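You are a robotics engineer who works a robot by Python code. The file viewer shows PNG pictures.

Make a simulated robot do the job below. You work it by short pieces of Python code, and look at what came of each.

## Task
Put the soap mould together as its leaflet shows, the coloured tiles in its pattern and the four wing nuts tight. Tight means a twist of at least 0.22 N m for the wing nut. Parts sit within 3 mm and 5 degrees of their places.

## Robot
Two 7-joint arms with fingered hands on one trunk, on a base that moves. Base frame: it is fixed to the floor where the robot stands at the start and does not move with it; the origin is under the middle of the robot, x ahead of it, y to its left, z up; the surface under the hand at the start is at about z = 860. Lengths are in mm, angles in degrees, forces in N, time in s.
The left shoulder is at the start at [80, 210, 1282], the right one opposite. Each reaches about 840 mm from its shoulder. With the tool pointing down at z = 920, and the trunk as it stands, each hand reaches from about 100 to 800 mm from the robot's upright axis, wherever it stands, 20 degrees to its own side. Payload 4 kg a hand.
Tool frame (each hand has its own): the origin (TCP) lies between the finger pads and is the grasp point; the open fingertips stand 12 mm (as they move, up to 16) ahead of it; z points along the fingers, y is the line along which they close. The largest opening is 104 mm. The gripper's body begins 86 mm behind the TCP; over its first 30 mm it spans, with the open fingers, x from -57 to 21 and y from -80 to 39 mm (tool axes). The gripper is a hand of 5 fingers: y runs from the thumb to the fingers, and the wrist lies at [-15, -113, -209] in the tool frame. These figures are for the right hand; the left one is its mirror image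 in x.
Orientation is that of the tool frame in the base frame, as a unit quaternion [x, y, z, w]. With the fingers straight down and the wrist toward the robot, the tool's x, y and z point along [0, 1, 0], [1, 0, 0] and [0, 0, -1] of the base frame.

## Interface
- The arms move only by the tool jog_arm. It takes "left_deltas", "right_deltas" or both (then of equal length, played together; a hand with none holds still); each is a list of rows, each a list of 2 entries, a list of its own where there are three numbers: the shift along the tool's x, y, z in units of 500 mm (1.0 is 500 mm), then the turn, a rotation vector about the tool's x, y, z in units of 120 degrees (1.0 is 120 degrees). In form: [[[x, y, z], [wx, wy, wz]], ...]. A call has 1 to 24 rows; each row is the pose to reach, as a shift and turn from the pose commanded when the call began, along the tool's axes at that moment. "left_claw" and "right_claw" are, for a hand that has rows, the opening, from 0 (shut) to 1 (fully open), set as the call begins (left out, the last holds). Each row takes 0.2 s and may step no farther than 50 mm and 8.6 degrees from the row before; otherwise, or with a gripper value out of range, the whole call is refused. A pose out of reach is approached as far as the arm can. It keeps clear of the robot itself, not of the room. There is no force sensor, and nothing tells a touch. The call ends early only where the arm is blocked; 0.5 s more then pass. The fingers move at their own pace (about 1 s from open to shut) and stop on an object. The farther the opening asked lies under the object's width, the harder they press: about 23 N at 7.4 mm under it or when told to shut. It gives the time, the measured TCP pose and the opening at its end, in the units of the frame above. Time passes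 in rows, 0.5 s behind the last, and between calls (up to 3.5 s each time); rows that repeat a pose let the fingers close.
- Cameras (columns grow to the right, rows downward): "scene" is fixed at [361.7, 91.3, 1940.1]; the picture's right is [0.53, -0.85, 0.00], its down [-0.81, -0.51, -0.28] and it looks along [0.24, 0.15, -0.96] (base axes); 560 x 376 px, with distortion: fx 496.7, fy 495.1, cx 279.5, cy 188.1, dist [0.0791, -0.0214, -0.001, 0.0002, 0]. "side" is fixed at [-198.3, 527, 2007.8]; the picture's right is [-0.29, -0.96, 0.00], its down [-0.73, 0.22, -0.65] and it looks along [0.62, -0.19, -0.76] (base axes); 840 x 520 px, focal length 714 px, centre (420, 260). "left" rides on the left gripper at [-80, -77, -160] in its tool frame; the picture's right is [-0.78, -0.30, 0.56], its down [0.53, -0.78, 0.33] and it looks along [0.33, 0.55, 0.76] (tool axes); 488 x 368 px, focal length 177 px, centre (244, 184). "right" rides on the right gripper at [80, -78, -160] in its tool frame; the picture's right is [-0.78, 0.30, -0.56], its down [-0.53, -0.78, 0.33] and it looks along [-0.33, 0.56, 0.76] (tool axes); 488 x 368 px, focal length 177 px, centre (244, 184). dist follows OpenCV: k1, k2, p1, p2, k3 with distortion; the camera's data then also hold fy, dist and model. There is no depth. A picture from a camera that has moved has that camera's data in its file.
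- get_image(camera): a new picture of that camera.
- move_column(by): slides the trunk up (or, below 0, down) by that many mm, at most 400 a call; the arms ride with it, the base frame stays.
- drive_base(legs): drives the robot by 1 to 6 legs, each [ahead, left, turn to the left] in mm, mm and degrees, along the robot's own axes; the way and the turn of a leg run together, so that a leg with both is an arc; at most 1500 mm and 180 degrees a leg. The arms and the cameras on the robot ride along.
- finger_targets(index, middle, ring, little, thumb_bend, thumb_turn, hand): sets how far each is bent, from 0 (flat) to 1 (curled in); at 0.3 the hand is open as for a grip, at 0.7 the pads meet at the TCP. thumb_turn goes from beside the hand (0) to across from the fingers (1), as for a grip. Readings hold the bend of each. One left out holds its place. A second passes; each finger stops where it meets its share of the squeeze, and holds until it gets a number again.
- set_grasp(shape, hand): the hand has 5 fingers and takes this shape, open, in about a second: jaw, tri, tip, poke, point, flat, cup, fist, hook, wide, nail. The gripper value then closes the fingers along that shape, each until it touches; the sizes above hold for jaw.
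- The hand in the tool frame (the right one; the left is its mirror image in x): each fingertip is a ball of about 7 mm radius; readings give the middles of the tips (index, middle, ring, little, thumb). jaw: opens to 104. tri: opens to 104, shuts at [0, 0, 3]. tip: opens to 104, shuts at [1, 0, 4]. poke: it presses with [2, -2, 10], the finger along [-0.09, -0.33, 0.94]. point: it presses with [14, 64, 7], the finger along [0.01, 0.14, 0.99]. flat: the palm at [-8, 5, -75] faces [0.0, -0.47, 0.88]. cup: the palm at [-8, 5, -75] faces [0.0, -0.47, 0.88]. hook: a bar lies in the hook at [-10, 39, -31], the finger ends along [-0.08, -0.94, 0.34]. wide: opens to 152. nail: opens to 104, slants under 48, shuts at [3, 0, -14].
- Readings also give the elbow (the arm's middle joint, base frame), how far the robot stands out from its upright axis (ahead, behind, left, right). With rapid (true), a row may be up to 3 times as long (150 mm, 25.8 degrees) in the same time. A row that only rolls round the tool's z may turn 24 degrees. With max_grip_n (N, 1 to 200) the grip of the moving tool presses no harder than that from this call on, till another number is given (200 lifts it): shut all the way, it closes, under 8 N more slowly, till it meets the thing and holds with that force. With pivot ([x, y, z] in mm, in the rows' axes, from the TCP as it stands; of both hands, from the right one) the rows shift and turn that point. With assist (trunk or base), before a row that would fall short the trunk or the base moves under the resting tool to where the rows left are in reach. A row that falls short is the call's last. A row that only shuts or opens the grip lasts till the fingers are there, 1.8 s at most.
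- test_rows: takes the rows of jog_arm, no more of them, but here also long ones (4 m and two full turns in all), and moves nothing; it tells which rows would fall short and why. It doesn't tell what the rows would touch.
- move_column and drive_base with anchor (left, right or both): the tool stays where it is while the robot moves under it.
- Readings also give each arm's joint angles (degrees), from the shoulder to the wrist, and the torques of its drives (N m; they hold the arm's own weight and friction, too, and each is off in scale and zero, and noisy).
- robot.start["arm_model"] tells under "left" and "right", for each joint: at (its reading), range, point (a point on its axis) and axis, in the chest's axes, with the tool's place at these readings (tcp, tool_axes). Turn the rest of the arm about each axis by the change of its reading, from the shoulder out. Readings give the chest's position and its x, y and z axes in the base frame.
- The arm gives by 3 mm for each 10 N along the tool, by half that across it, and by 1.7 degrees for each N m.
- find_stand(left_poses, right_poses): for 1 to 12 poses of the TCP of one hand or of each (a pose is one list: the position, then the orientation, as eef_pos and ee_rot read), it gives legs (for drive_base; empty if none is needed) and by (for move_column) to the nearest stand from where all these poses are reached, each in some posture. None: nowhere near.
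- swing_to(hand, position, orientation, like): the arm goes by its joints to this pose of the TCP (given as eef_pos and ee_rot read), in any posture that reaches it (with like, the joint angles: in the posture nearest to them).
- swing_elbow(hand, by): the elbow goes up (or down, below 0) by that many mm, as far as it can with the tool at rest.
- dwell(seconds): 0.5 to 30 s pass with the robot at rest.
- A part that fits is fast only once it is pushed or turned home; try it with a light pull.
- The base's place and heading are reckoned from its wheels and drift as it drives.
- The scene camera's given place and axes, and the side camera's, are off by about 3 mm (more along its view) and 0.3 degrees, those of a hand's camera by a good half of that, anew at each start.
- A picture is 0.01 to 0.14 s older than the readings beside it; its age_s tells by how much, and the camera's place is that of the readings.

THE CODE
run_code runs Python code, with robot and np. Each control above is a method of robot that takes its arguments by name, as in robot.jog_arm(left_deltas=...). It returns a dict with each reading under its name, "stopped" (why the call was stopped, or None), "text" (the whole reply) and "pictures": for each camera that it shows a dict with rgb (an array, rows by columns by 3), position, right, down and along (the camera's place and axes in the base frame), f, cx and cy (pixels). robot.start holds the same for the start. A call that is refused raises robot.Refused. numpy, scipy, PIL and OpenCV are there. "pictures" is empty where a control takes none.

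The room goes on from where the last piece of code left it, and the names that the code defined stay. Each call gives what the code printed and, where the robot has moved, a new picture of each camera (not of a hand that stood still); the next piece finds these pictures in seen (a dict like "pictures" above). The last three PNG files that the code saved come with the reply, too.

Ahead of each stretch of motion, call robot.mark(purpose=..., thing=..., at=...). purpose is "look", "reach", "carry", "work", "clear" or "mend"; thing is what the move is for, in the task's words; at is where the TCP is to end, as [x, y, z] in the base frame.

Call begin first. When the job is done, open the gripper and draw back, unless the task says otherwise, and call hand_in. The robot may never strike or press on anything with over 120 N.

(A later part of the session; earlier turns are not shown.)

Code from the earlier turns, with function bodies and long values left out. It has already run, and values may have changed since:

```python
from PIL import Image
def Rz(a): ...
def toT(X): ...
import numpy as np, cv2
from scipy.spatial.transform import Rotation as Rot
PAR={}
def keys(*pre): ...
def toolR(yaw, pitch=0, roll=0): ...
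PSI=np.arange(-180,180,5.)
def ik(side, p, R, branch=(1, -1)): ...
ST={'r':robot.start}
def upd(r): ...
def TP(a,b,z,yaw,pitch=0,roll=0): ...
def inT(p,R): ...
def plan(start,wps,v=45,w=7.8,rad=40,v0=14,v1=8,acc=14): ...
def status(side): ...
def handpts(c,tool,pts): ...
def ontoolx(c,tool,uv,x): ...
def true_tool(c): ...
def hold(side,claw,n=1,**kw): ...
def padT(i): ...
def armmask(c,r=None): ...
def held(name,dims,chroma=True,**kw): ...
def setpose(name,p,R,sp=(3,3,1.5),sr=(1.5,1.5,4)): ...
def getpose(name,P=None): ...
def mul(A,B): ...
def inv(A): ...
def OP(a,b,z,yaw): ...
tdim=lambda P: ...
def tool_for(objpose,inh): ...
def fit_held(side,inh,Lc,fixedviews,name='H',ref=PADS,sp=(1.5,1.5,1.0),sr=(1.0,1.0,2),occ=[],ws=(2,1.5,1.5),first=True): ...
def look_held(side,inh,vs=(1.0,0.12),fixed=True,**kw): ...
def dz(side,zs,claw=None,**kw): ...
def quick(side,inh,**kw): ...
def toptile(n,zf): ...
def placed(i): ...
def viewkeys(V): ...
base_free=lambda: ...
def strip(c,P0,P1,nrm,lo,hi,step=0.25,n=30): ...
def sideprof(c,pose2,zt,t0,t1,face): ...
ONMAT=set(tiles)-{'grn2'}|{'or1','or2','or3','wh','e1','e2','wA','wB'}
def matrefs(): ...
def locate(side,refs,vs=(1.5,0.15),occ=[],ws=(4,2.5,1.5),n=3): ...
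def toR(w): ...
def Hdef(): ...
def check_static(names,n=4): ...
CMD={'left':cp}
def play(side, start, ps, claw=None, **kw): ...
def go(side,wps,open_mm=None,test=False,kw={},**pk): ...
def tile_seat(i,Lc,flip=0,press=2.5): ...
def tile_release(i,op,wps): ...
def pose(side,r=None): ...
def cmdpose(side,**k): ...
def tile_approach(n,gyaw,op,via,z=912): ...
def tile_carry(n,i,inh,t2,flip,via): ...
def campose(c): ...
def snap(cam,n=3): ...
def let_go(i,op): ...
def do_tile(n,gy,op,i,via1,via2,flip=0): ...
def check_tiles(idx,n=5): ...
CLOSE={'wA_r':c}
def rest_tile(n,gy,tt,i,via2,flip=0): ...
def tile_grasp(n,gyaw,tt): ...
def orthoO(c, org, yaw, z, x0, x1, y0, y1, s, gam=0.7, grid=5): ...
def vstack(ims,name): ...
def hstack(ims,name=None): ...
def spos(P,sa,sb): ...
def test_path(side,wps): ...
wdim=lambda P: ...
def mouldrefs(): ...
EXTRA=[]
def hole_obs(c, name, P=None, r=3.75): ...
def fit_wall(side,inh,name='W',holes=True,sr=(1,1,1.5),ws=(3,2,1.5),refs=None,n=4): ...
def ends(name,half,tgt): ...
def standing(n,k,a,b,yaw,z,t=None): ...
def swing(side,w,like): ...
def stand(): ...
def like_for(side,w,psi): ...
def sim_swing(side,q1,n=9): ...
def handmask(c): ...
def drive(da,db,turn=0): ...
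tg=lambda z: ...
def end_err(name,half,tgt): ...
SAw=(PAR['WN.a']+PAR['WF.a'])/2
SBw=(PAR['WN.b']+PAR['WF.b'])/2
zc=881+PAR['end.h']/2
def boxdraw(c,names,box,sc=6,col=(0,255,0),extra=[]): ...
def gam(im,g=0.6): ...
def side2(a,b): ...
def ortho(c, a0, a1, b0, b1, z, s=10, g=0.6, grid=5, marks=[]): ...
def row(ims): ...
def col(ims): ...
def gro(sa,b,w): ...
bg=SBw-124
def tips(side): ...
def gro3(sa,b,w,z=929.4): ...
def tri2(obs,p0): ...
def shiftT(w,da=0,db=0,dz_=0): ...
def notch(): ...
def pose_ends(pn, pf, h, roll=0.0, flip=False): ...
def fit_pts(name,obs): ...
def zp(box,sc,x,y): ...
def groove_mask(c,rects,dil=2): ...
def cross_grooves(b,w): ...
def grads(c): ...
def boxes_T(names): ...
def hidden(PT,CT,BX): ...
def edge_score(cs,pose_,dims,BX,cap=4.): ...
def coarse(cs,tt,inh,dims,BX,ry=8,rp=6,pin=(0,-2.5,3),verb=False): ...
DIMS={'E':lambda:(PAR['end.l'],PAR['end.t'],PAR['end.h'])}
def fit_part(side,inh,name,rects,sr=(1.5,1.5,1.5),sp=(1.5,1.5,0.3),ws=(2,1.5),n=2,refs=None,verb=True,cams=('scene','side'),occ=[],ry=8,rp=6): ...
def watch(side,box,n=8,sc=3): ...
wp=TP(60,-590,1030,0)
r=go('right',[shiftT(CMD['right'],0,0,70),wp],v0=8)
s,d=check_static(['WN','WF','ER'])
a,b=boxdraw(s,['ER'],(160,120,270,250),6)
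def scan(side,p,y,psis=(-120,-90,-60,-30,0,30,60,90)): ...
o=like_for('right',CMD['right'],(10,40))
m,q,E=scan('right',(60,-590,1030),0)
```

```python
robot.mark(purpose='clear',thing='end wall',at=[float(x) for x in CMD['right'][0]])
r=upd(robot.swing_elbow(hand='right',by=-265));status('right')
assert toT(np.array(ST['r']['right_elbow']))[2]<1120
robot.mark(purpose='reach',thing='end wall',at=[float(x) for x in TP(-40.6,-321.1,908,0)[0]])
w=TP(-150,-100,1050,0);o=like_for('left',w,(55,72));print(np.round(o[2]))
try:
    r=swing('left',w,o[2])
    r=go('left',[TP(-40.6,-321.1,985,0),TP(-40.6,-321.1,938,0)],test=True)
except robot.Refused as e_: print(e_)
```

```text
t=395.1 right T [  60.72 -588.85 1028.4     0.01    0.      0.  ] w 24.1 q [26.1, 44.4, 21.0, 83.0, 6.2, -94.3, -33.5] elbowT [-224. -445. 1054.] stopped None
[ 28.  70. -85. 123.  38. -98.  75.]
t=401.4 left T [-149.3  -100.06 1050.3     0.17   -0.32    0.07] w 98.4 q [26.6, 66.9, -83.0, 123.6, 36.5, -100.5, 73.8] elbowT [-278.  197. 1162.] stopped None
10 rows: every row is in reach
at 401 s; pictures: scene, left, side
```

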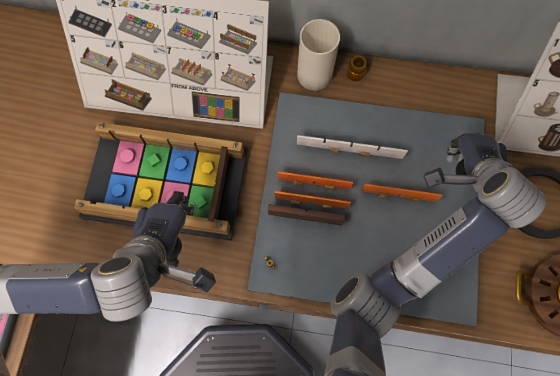

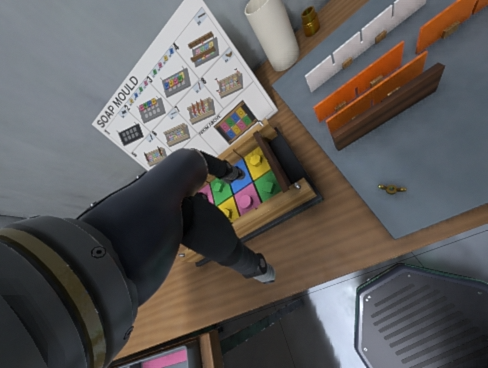

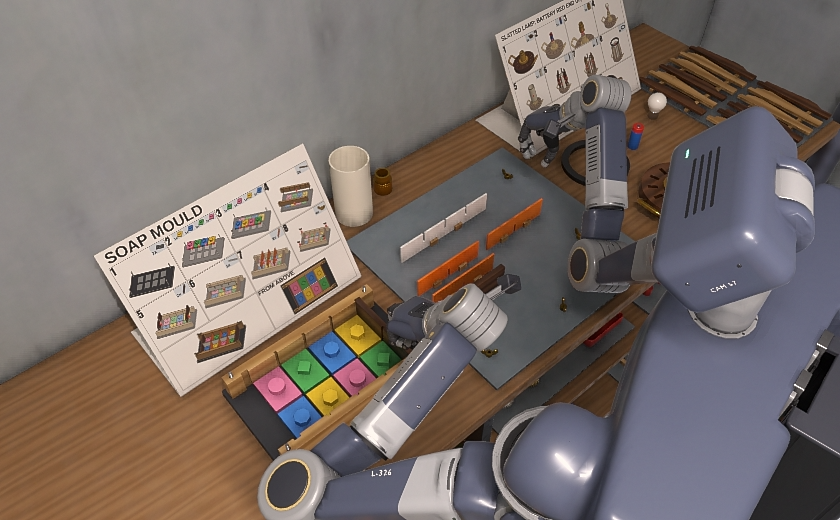

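```python
r=go('left',[TP(-41.5,-321.1,985,0),TP(-41.5,-321.1,938,0)],open_mm=20)
print(r['left_fingertips'],r['left_bend'])
c,tt=locate('left',matrefs())
im=Image.fromarray(c['rgb']).crop((130,110,370,300)).resize((960,760),Image.LANCZOS);gam(im,0.7).save('a.png')
CLOSE['e2h']=c
```

```text
t=404.6 left T [ -42.49 -320.65  937.3     0.17   -0.32    0.07] w 18.4 q [-20.3, 65.6, -81.3, 65.7, 28.1, -78.9, 79.5] elbowT [-217.  -12. 1158.] stopped None
[[-8.1, 17.6, 3.9], [9.0, 17.0, 4.4], [25.2, -6.6, -55.6], [36.9, -7.9, -61.5], [0.4, -18.3, 3.3]] [0.62, 0.62, 0.95, 0.96, 0.63, 1.0]
median px 0.042 n 201 [('left', 201)]
true [ -41.9  -319.7   937.79    0.26   -0.25   -0.03] true-read [ 1.2  -1.75  0.68  0.09  0.11 -0.1 ] sd [0.35 0.41 0.32]
at 405 s; pictures: scene, left, side, a.png
```

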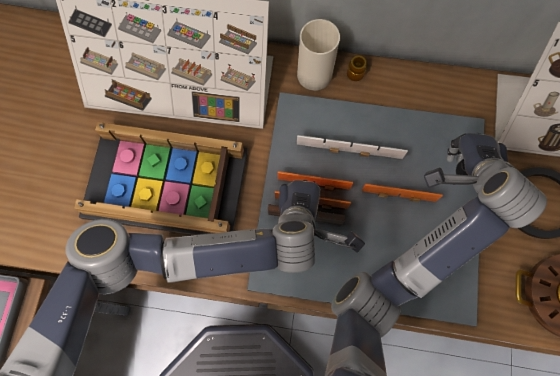

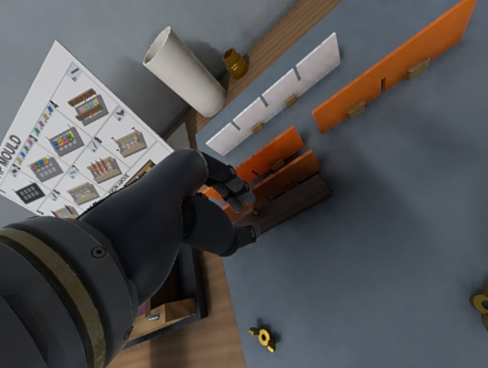

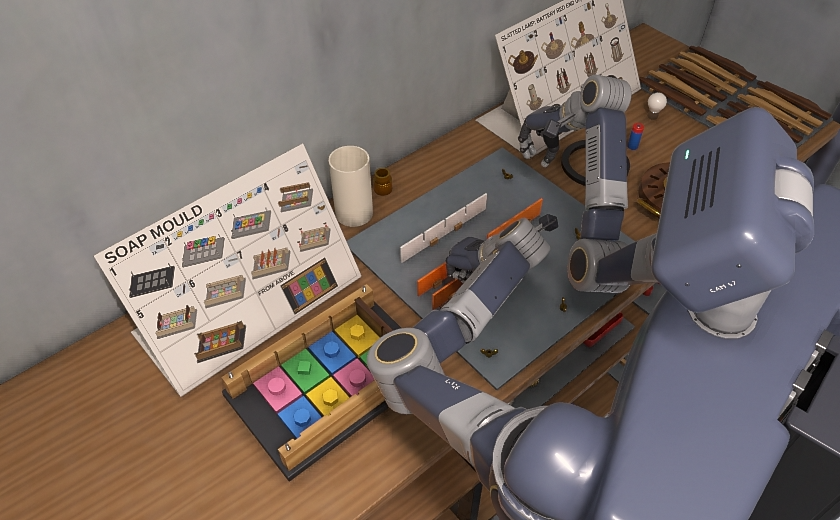

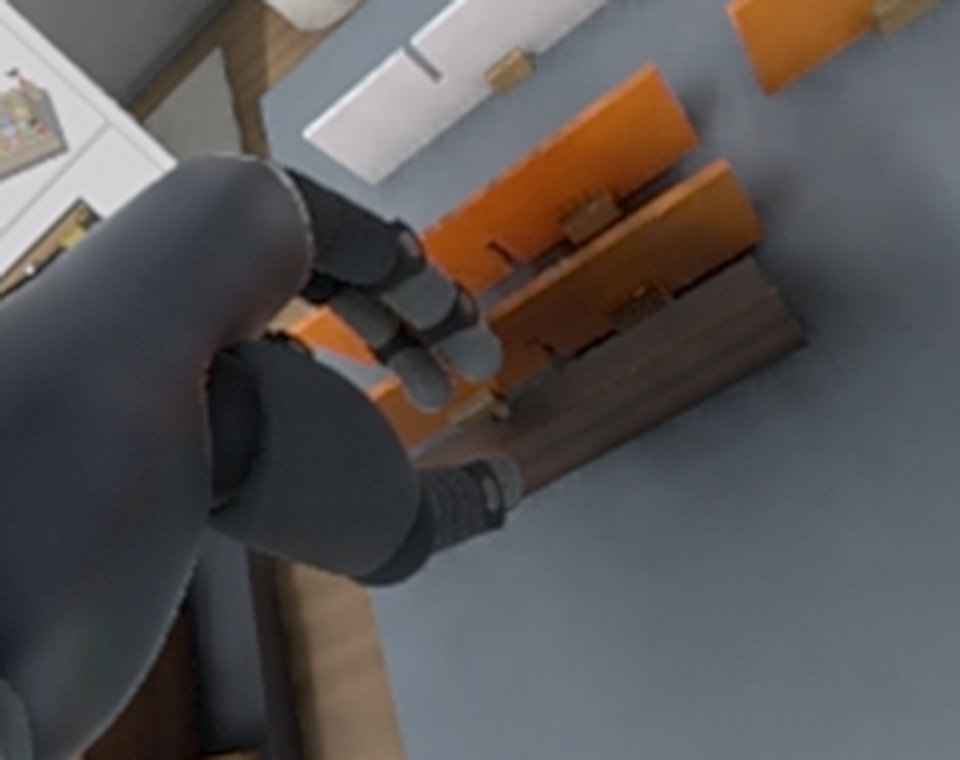

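```python
w=TP(PAR['e2.a']-0.5,PAR['e2.b'],908.8,PAR['e2.yaw']-90)
r=play('left',tt,plan(tt,[w],v=10,v0=5,v1=4,acc=4));status('left')
c,tt=locate('left',matrefs())
err=inT(*tt)-inT(*w);print(err)
assert abs(err[0])<2.5 and abs(err[2])<2
hold('left',7,max_grip_n=200);status('left');print(ST['r']['left_fingertips'],ST['r']['left_bend'])
c,tt=locate('left',[n for n in matrefs() if n!='e2'],occ=['e2'])
inh=mul(inv(tt),OP(PAR['e2.a'],PAR['e2.b'],870.3+PAR['end.h']/2,PAR['e2.yaw']));print(inh[0])
bgL=SBw+124;tgL=OP(SAw+0.3,bgL,zc,0)
wt=tool_for(OP(SAw+0.3,bgL,zc+48.4+8,0),inh);print(inT(*wt))
c0=inT(*CMD['left'])
wps=[TP(c0[0],c0[1],1005,c0[3]),TP(*inT(*wt)[:2],1005,-90),wt]
r=go('left',wps,test=True)
```

```text
t=406.1 left T [ -41.14 -320.8   911.4    -0.34    0.38    0.25] w 18.4 q [-21.2, 62.9, -82.4, 62.7, 25.3, -75.2, 80.3] elbowT [-223.  -13. 1142.] stopped None
median px 0.038 n 178 [('left', 178)]
true [ -41.37 -320.95  910.27   -0.23    0.47    0.12] true-read [ 0.54 -0.66 -0.05  0.13  0.07 -0.01] sd [0.33 0.39 0.34]
[-0.3   0.19  1.47 -0.14  0.47  0.12]
t=407.0 left T [ -40.23 -321.2   908.     -0.34    0.25    0.03] w 9.7 q [-21.1, 62.8, -82.4, 62.5, 25.5, -75.1, 80.2] elbowT [-221.  -14. 1140.] stopped None
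[[-8.3, 12.0, 3.7], [8.1, 11.4, 2.8], [25.4, -6.6, -59.1], [36.8, -7.5, -64.5], [0.1, -11.4, 3.0]] [0.67, 0.67, 0.97, 0.98, 0.67, 1.0]
median px 0.041 n 171 [('left', 171)]
true [ -40.48 -320.72  908.47   -0.18    0.23    0.13] true-read [ 0.6  -0.86  0.6   0.03  0.04 -0.02] sd [0.34 0.4  0.35]
[-0.46 -0.14 13.98]
[ -7.34 121.58 975.57 -90.09   0.13  -0.23]
17 rows: every row is in reach
at 407 s; pictures: scene, left, side
```

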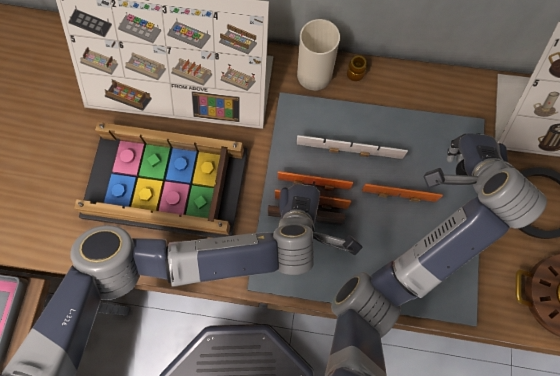

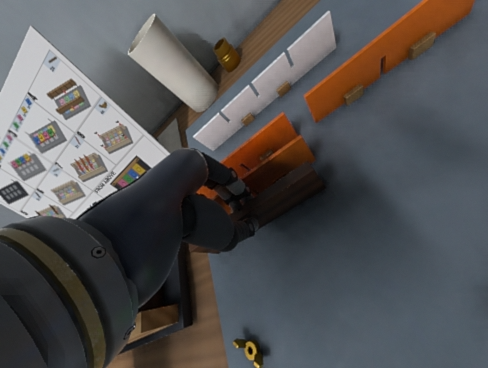

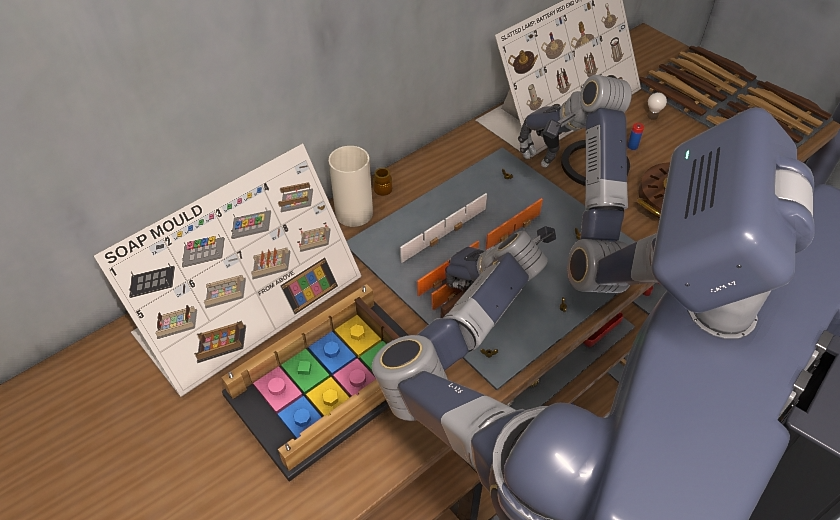

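```python
robot.mark(purpose='carry',thing='end wall',at=[float(x) for x in tool_for(tgL,inh)[0]])
r=go('left',wps,v0=8,v1=5,rad=30);print(r['left_fingertips'])
ONMAT.discard('e2')
LG=cross_grooves(bgL,13);exL=gro3(-1,bgL,13)+gro3(1,bgL,13)
Lc,F,GS,tt,inh=fit_part('left',inh,'E',LG,n=3,ry=6,rp=4.5);s,d=F;print(end_err('E',81.4,tgL),inh[0])
a,b=boxdraw(Lc,['E'],(200,130,360,280),5,extra=exL);side2(gam(a),gam(b)).save('a.png')
a,b=boxdraw(s,['E'],(60,110,160,220),7,extra=exL);side2(gam(a),gam(b)).save('b.png')
a,b=boxdraw(d,['E'],(200,335,320,465),6,extra=exL);side2(gam(a),gam(b)).save('c.png')
```

```text
t=411.9 left T [ -7.17 121.98 976.5  -89.96   0.09  -0.14] w 8.7 q [33.9, 72.4, -71.1, 41.8, 101.4, -91.7, -94.5] elbowT [-296.  226. 1182.] stopped None
[[-7.9, 10.7, 4.8], [9.4, 10.1, 3.9], [25.3, -5.2, -64.0], [36.8, -5.6, -68.7], [0.6, -11.8, 2.5]]
E.a=-9.78(+0.1,s0.16)  E.b=123.93(+0.2,s0.17)  E.z=961.92(+0.1,s0.25)  E.ra=1.00(+1.1,s0.30)  E.rb=-0.23(-0.4,s0.30)  E.yaw=1.63(+1.5,s0.18) [38, 43, 30]
tool true [ -9.5  123.71 975.61 -89.99  -0.04  -0.38] cmd [ -7.34 121.58 975.57 -90.09   0.13  -0.23]
[[ -1.95   4.99 938.1 ]
 [ -1.88   0.37 937.37]] [-0.27 -0.31 13.69]
at 412 s; pictures: scene, left, side, a.png, b.png, c.png
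```

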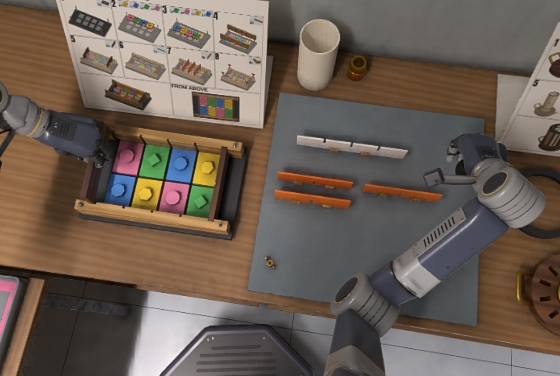

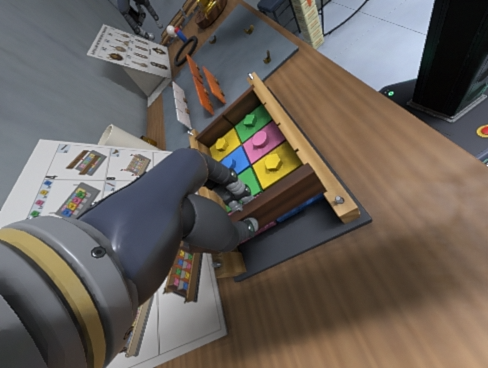

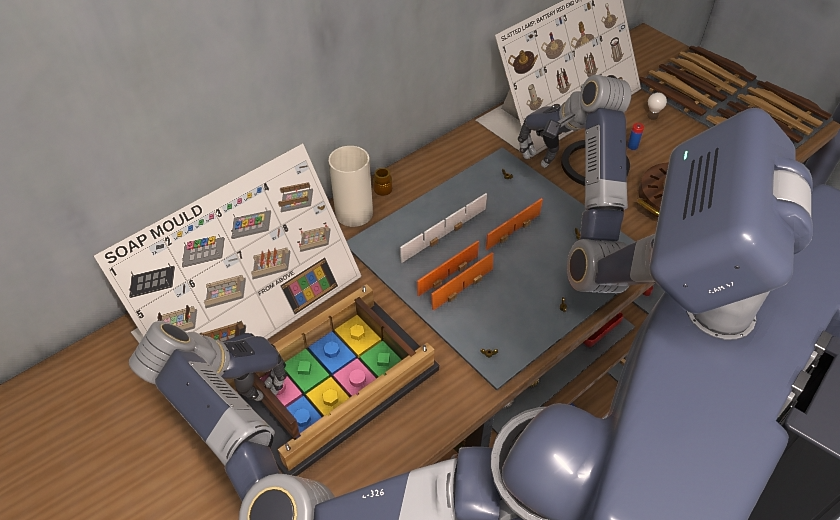

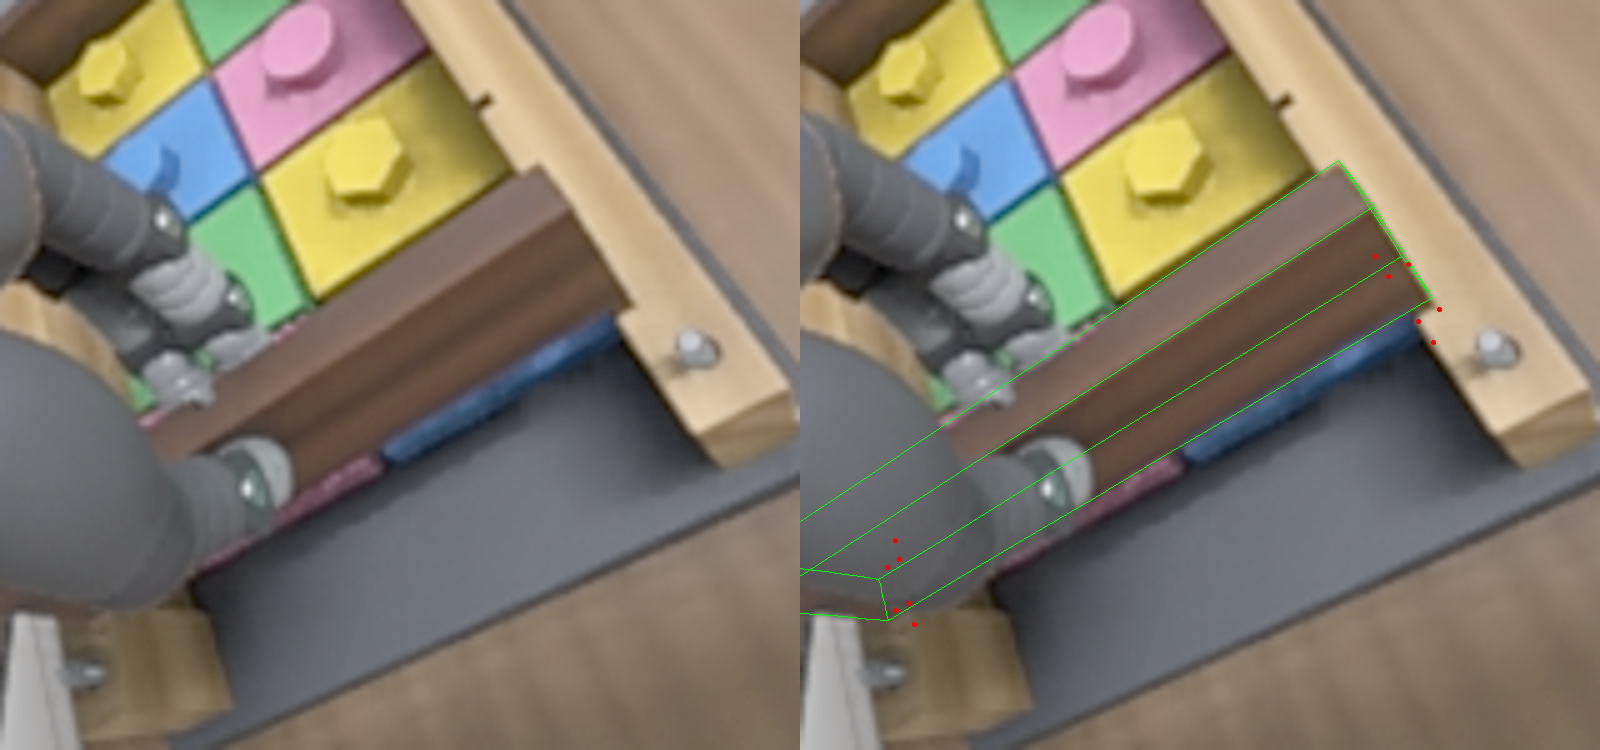

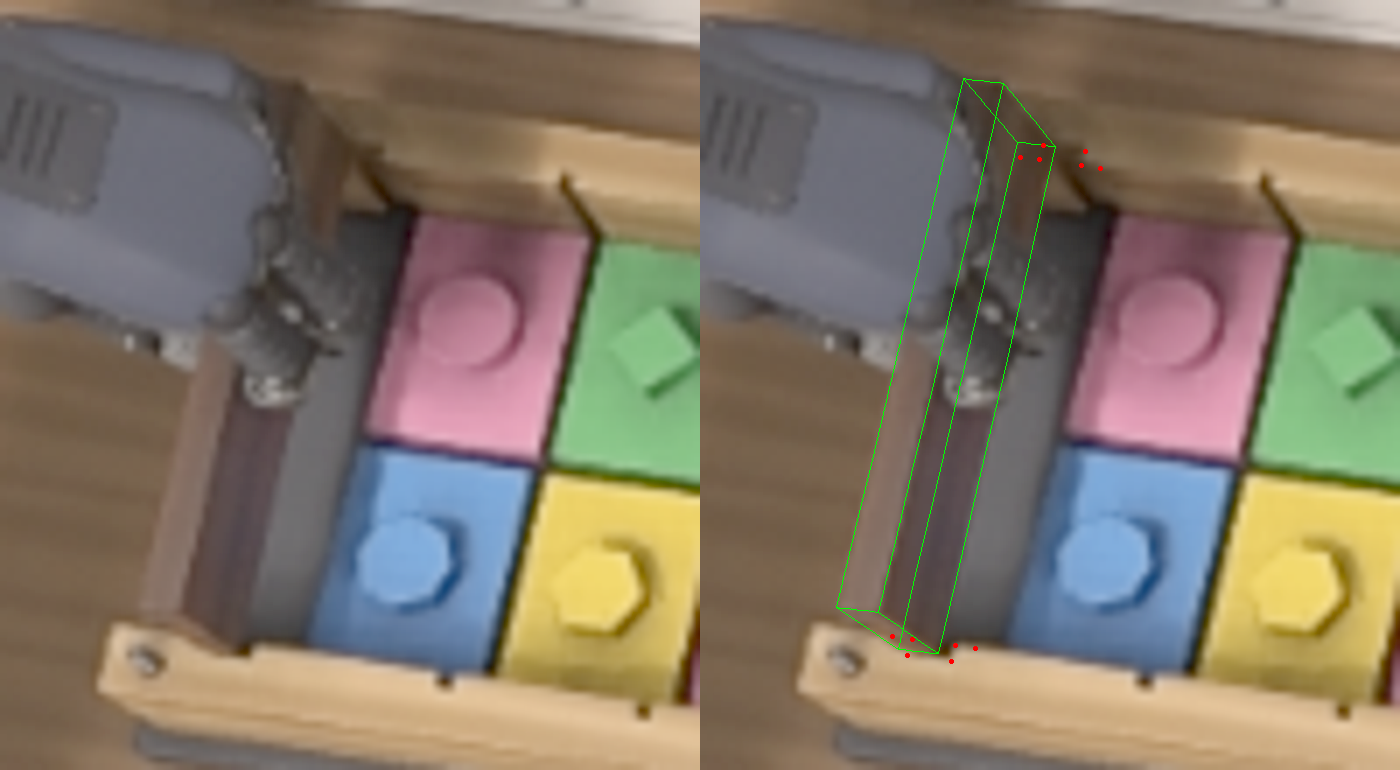

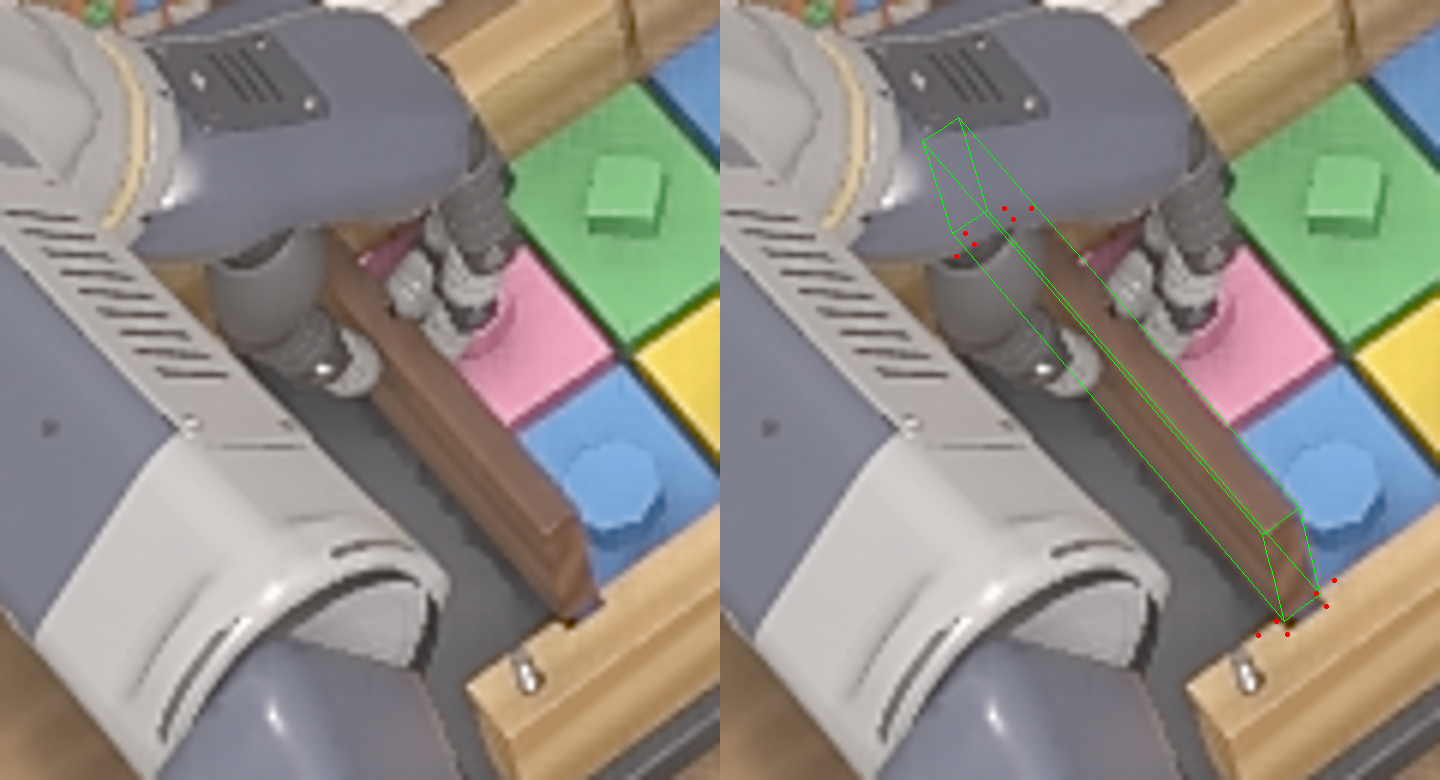

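```python
def lin(im): return im
ims=[]
for sa in(1,-1):
    ims.append(row([ortho(c_,SAw+sa*86-20,SAw+sa*86+20,bgL-15,bgL+35,929.4,g=1.0,marks=[gro(sa,bgL,13)]) for c_ in(Lc,s,d)]))
col(ims).save('a.png')
ims=[]
for sa in(1,-1):
    ims.append(row([ortho(c_,SAw+sa*86-20,SAw+sa*86+20,SBw-15,SBw+75,929.4,s=8,g=1.0,marks=[gro(sa,SBw,4.6),gro(sa,SBw+60,4.6)]) for c_ in(s,d)]))
col(ims).save('b.png')
```

```text
at 412 s; pictures: a.png, b.png
```

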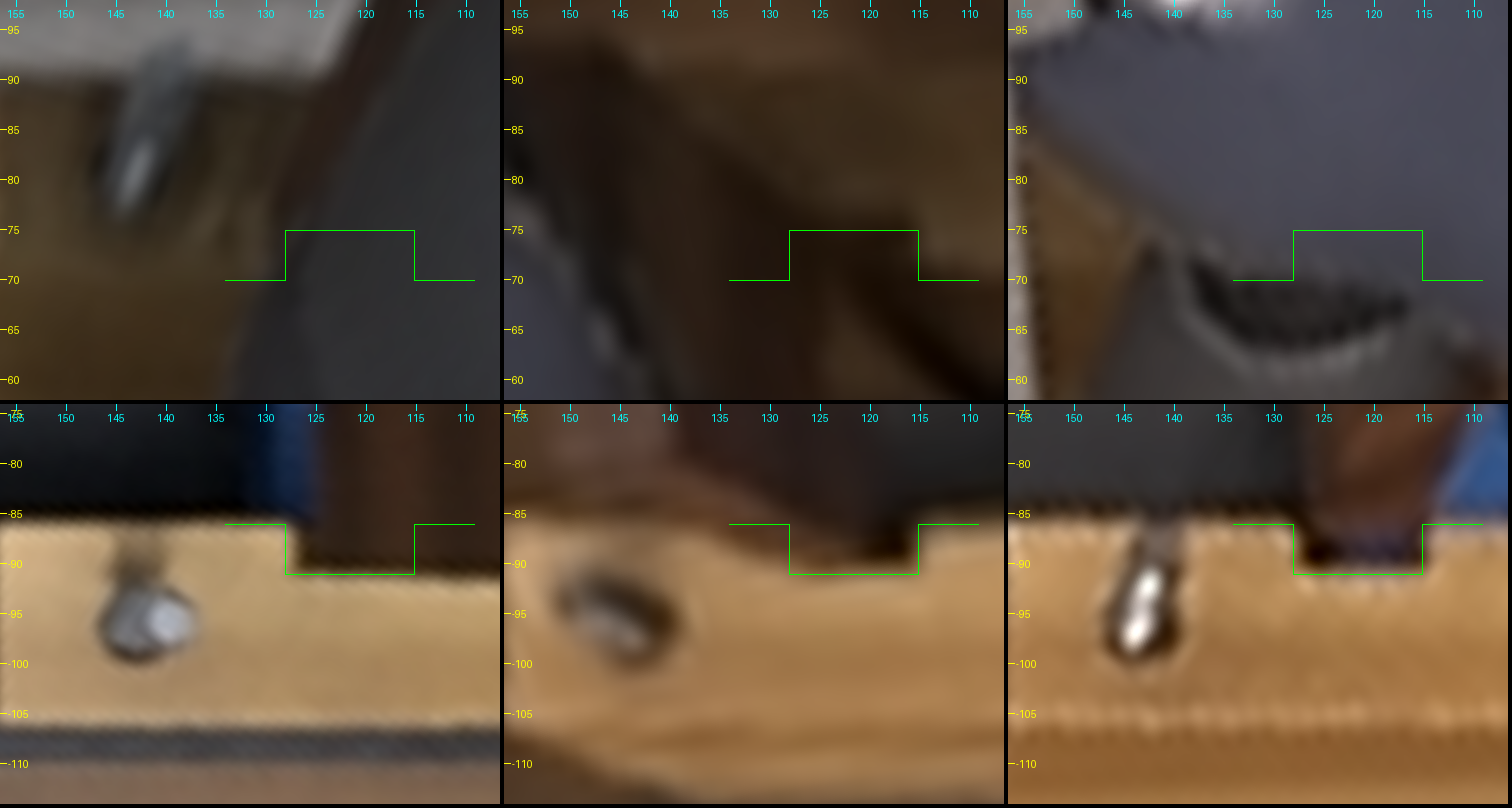

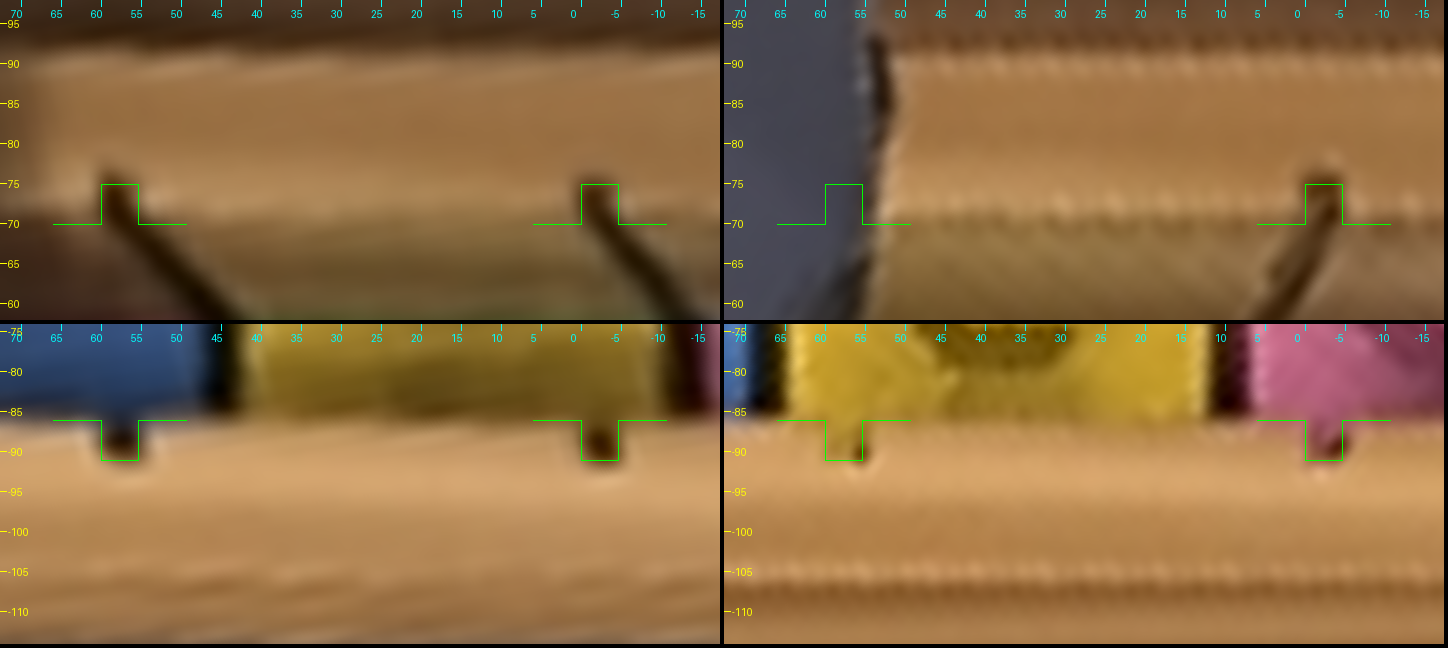

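```python
SAw=-7.35;bgL=121.55;ywL=0.25;tgL=OP(SAw,bgL,zc,ywL)
def gro(sa,b,w): 
    f=SAw+sa*78.35;return [(f,b+w/2+6),(f,b+w/2),(f+sa*5,b+w/2),(f+sa*5,b-w/2),(f,b-w/2),(f,b-w/2-6)]
def cross_grooves(b,w): return [(SAw+sa*78.35,SAw+sa*83.35,b-w/2,b+w/2) for sa in(1,-1)]
LG=cross_grooves(bgL,13);exL=gro3(-1,bgL-.35,13)+gro3(1,bgL+.35,13)
def above(tg,dz_): return (tg[0]+[0,0,48.4+dz_],tg[1])
w=tool_for(above(tgL,3),inh)
r=play('left',tt,plan(tt,[w],v=3,v0=2,v1=1.5,acc=1,w=1.2))
Lc,F,GS,tt,inh=fit_part('left',inh,'E',LG,n=3,ry=4,rp=3);e=end_err('E',81.4,tgL);print(e,inh[0])
if np.abs(e[:,:2]).max()<3 and e[:,2].min()>930:
    w1=tool_for(above(tgL,1.5),inh);w2=tool_for(above(tgL,-3.5),inh)
    r=play('left',tt,plan(tt,[w1],v=1.2,v0=1.2,v1=1,acc=1,w=0.8)+plan(w1,[w2],v=0.6,v0=0.6,v1=0.6,acc=1))
    Lc,F,GS,tt,inh=fit_part('left',inh,'E',LG,n=2,ry=4,rp=4.5);e=end_err('E',81.4,tgL);print(e,inh[0])
s,d=F
a,b=boxdraw(Lc,['E'],(280,150,360,220),10,extra=exL);side2(gam(a,.8),gam(b,.8)).save('a.png')
a,b=boxdraw(s,['E'],(60,110,160,220),7,extra=exL);side2(gam(a),gam(b)).save('b.png')
```

```text
E.a=-5.86(+0.1,s0.17)  E.b=120.06(-0.7,s0.20)  E.z=955.95(+0.1,s0.25)  E.ra=-2.03(-2.0,s0.29)  E.rb=-0.01(-0.2,s0.31)  E.yaw=-0.43(-0.5,s0.19) [39, 45, 26]
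tool true [ -5.64 120.75 969.56 -91.54  -0.45  -1.41] cmd [ -4.86 119.43 970.24 -91.47  -0.13  -1.22]
[[  1.5   -3.32 931.81]
 [  1.5   -1.38 931.73]] [-0.1   0.36 13.62]
at 413 s; pictures: scene, left, side, a.png, b.png
```

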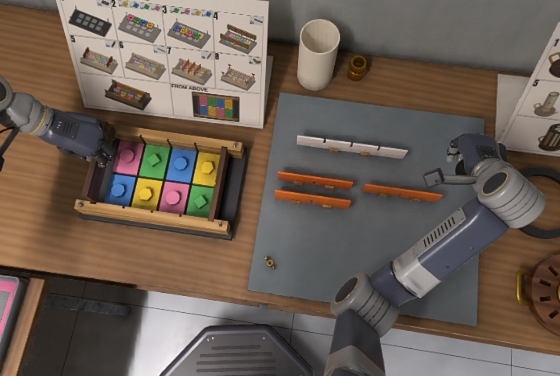

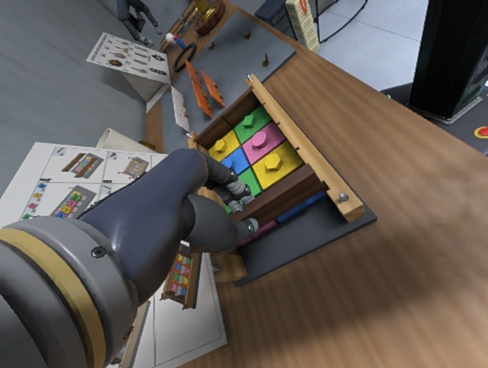

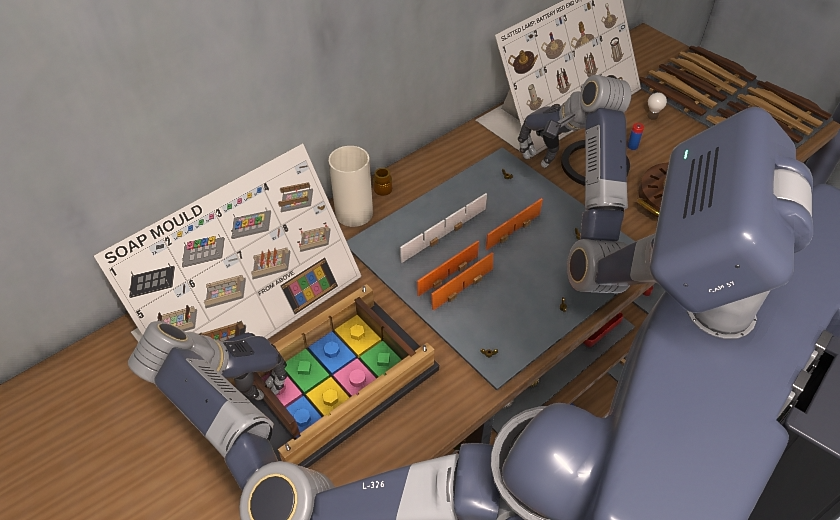

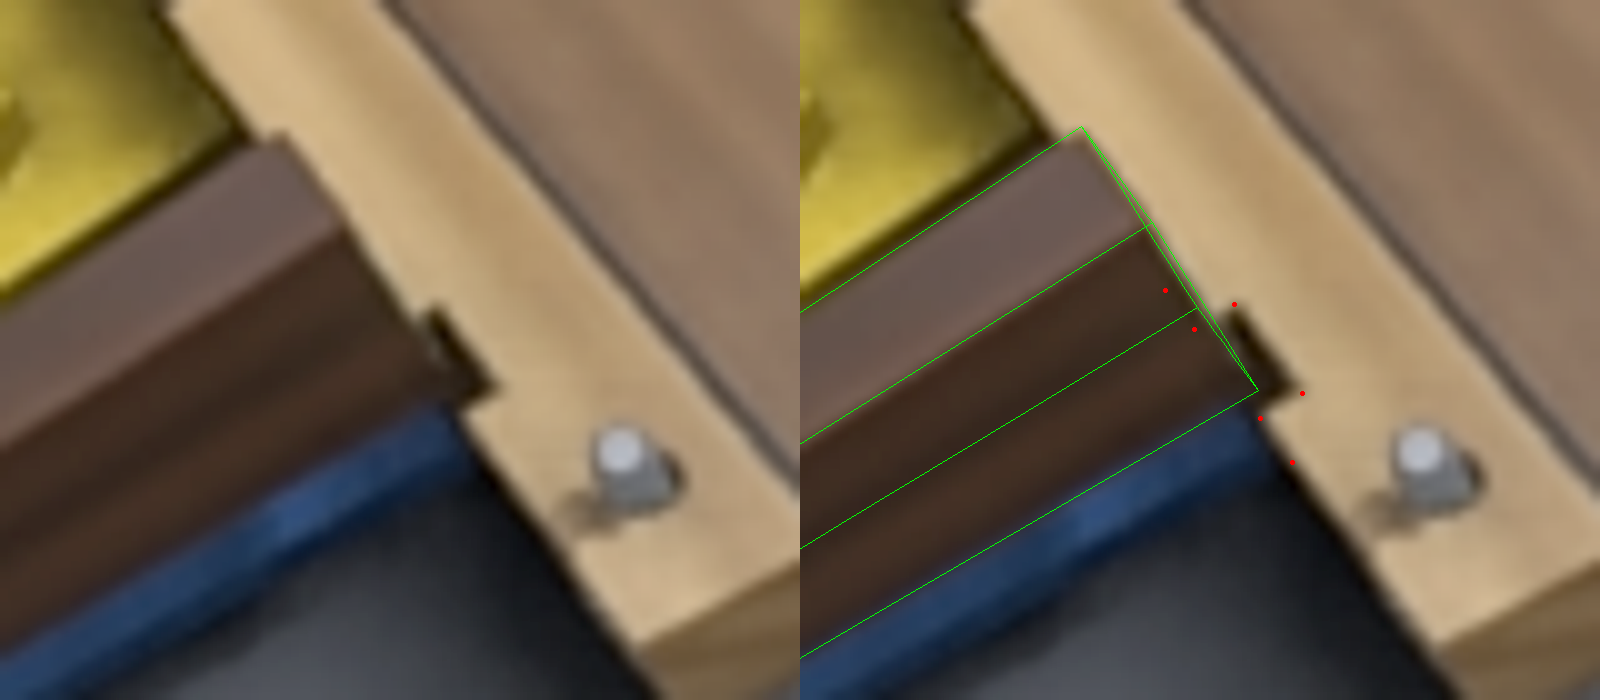

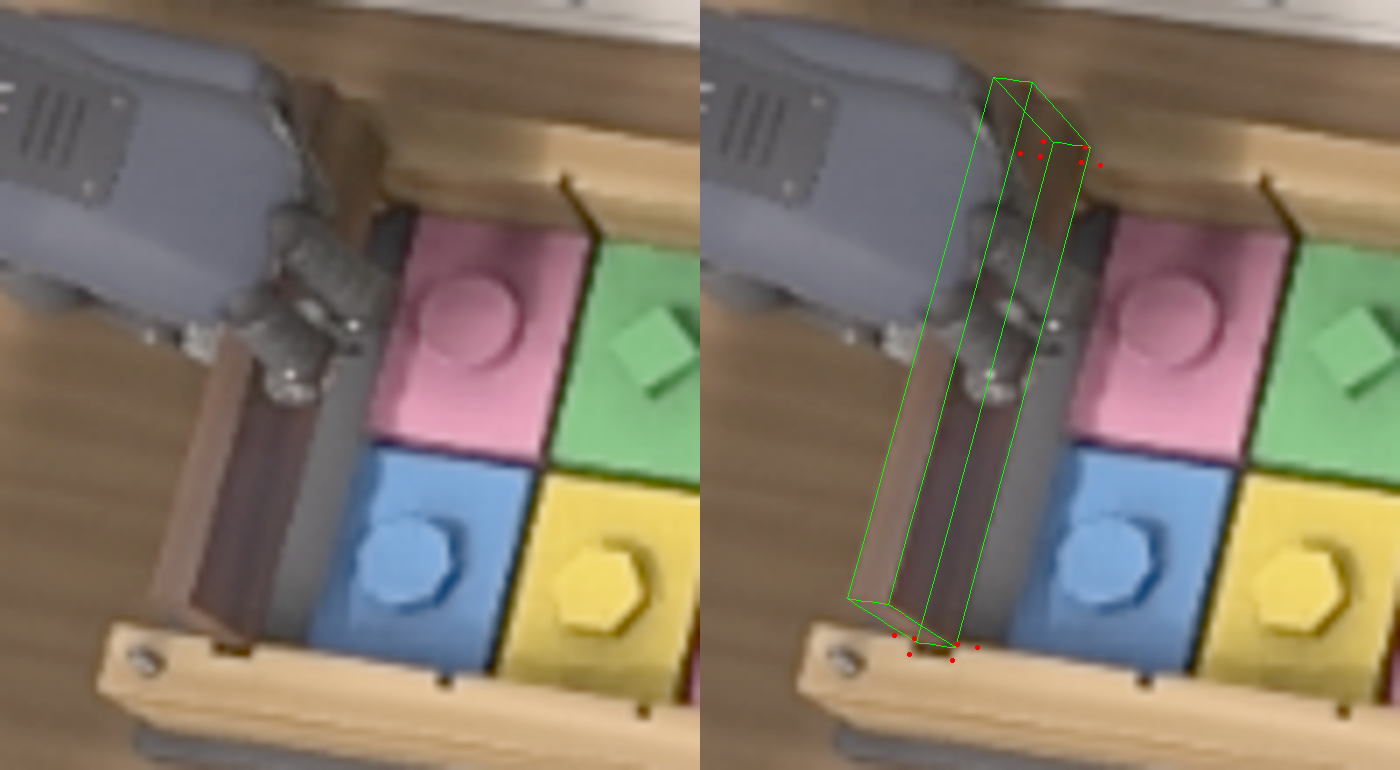

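```python
def fix_pose(name,half,tg,tt,zb,level=True,k=1.0):
    # tool pose that brings the two lower end points over the target, without rolling the tool about the part's length
    p,R=getpose(name);e=end_err(name,half,tg);hh=DIMS[name]()[2]
    cur=[p+R@[s_*half,0,-hh/2] for s_ in(1,-1)];des=[tg[0]+tg[1]@[s_*half,0,0] for s_ in(1,-1)]
    for i in(0,1): des[i][2]=zb if np.isscalar(zb) else zb[i]
    u=cur[0]-cur[1];v=des[0]-des[1];u/=np.linalg.norm(u);v/=np.linalg.norm(v);dR=Rot.from_rotvec(k*np.cross(u,v)).as_matrix()
    mc=(cur[0]+cur[1])/2;md=(des[0]+des[1])/2
    return (md+dR@(tt[0]-mc),dR@tt[1])
Lc,F,GS,tt,inh=fit_part('left',inh,'E',LG,n=3,ry=3,rp=3);e=end_err('E',81.4,tgL);print(e,inh[0])
w1=fix_pose('E',81.4,tgL,tt,931.2);print(inT(*w1))
r=play('left',tt,plan(tt,[w1],v=1.0,v0=1.0,v1=0.7,acc=1,w=0.6)+[w1])
Lc,F,GS,tt,inh=fit_part('left',inh,'E',LG,n=3,ry=3,rp=3);e=end_err('E',81.4,tgL);print(e,inh[0])
if np.abs(e[:,:2]).max()<1.8 and e[:,2].min()>929.8:
    w1=fix_pose('E',81.4,tgL,tt,930.6);w2=shiftT(w1,0,0,-4.7)
    r=play('left',tt,plan(tt,[w1],v=0.7,v0=0.7,v1=0.7,acc=1,w=0.5)+plan(w1,[w2],v=0.6,v0=0.6,v1=0.6,acc=1))
    Lc,F,GS,tt,inh=fit_part('left',inh,'E',LG,n=2,ry=4,rp=4.5);e=end_err('E',81.4,tgL);print(e,inh[0])
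s,d=F
a,b=boxdraw(Lc,['E'],(280,150,360,220),10,extra=exL);side2(gam(a,.8),gam(b,.8)).save('a.png')
a,b=boxdraw(s,['E'],(60,110,160,220),7,extra=exL);side2(gam(a),gam(b)).save('b.png')
```

```text
E.a=-5.81(+0.0,s0.17)  E.b=120.09(-0.0,s0.19)  E.z=955.90(-0.0,s0.25)  E.ra=-2.07(-0.0,s0.29)  E.rb=0.02(-0.0,s0.31)  E.yaw=-0.39(+0.0,s0.18) [38, 45, 26]
tool true [ -5.6  120.73 969.51 -91.54  -0.46  -1.41] cmd [ -4.86 119.43 970.24 -91.47  -0.13  -1.22]
[[  1.53  -3.24 931.71]
 [  1.53  -1.41 931.73]] [-0.1   0.31 13.62]
[ -7.15 123.06 968.98 -90.9   -0.44  -1.42]
E.a=-8.18(-0.2,s0.16)  E.b=122.69(+0.3,s0.17)  E.z=956.20(-0.1,s0.25)  E.ra=-1.67(+0.4,s0.29)  E.rb=-0.64(-0.8,s0.31)  E.yaw=-0.32(-0.5,s0.17) [38, 47, 23]
tool true [ -7.79 123.02 969.9  -91.02  -0.57  -1.39] cmd [ -6.41 121.76 969.72 -90.82  -0.11  -1.22]
[[ -0.56  -0.37 932.94]
 [ -0.55   1.23 931.09]] [-0.25  0.01 13.71]
E.a=-6.25(+0.6,s0.18)  E.b=123.15(+0.6,s0.21)  E.z=949.77(-0.2,s0.26)  E.ra=0.55(+2.3,s0.42)  E.rb=-3.93(-3.7,s0.37)  E.yaw=0.86(+0.3,s0.21) [27, 39, 20]
tool true [ -6.42 122.92 963.67 -90.15  -1.01  -1.46] cmd [ -5.43 121.34 963.59 -90.24  -0.75  -1.24]
[[  2.55   2.67 931.22]
 [  2.95   0.98 920.05]] [ 0.4  -0.58 13.88]
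at 417 s; pictures: scene, left, side, a.png, b.png
```

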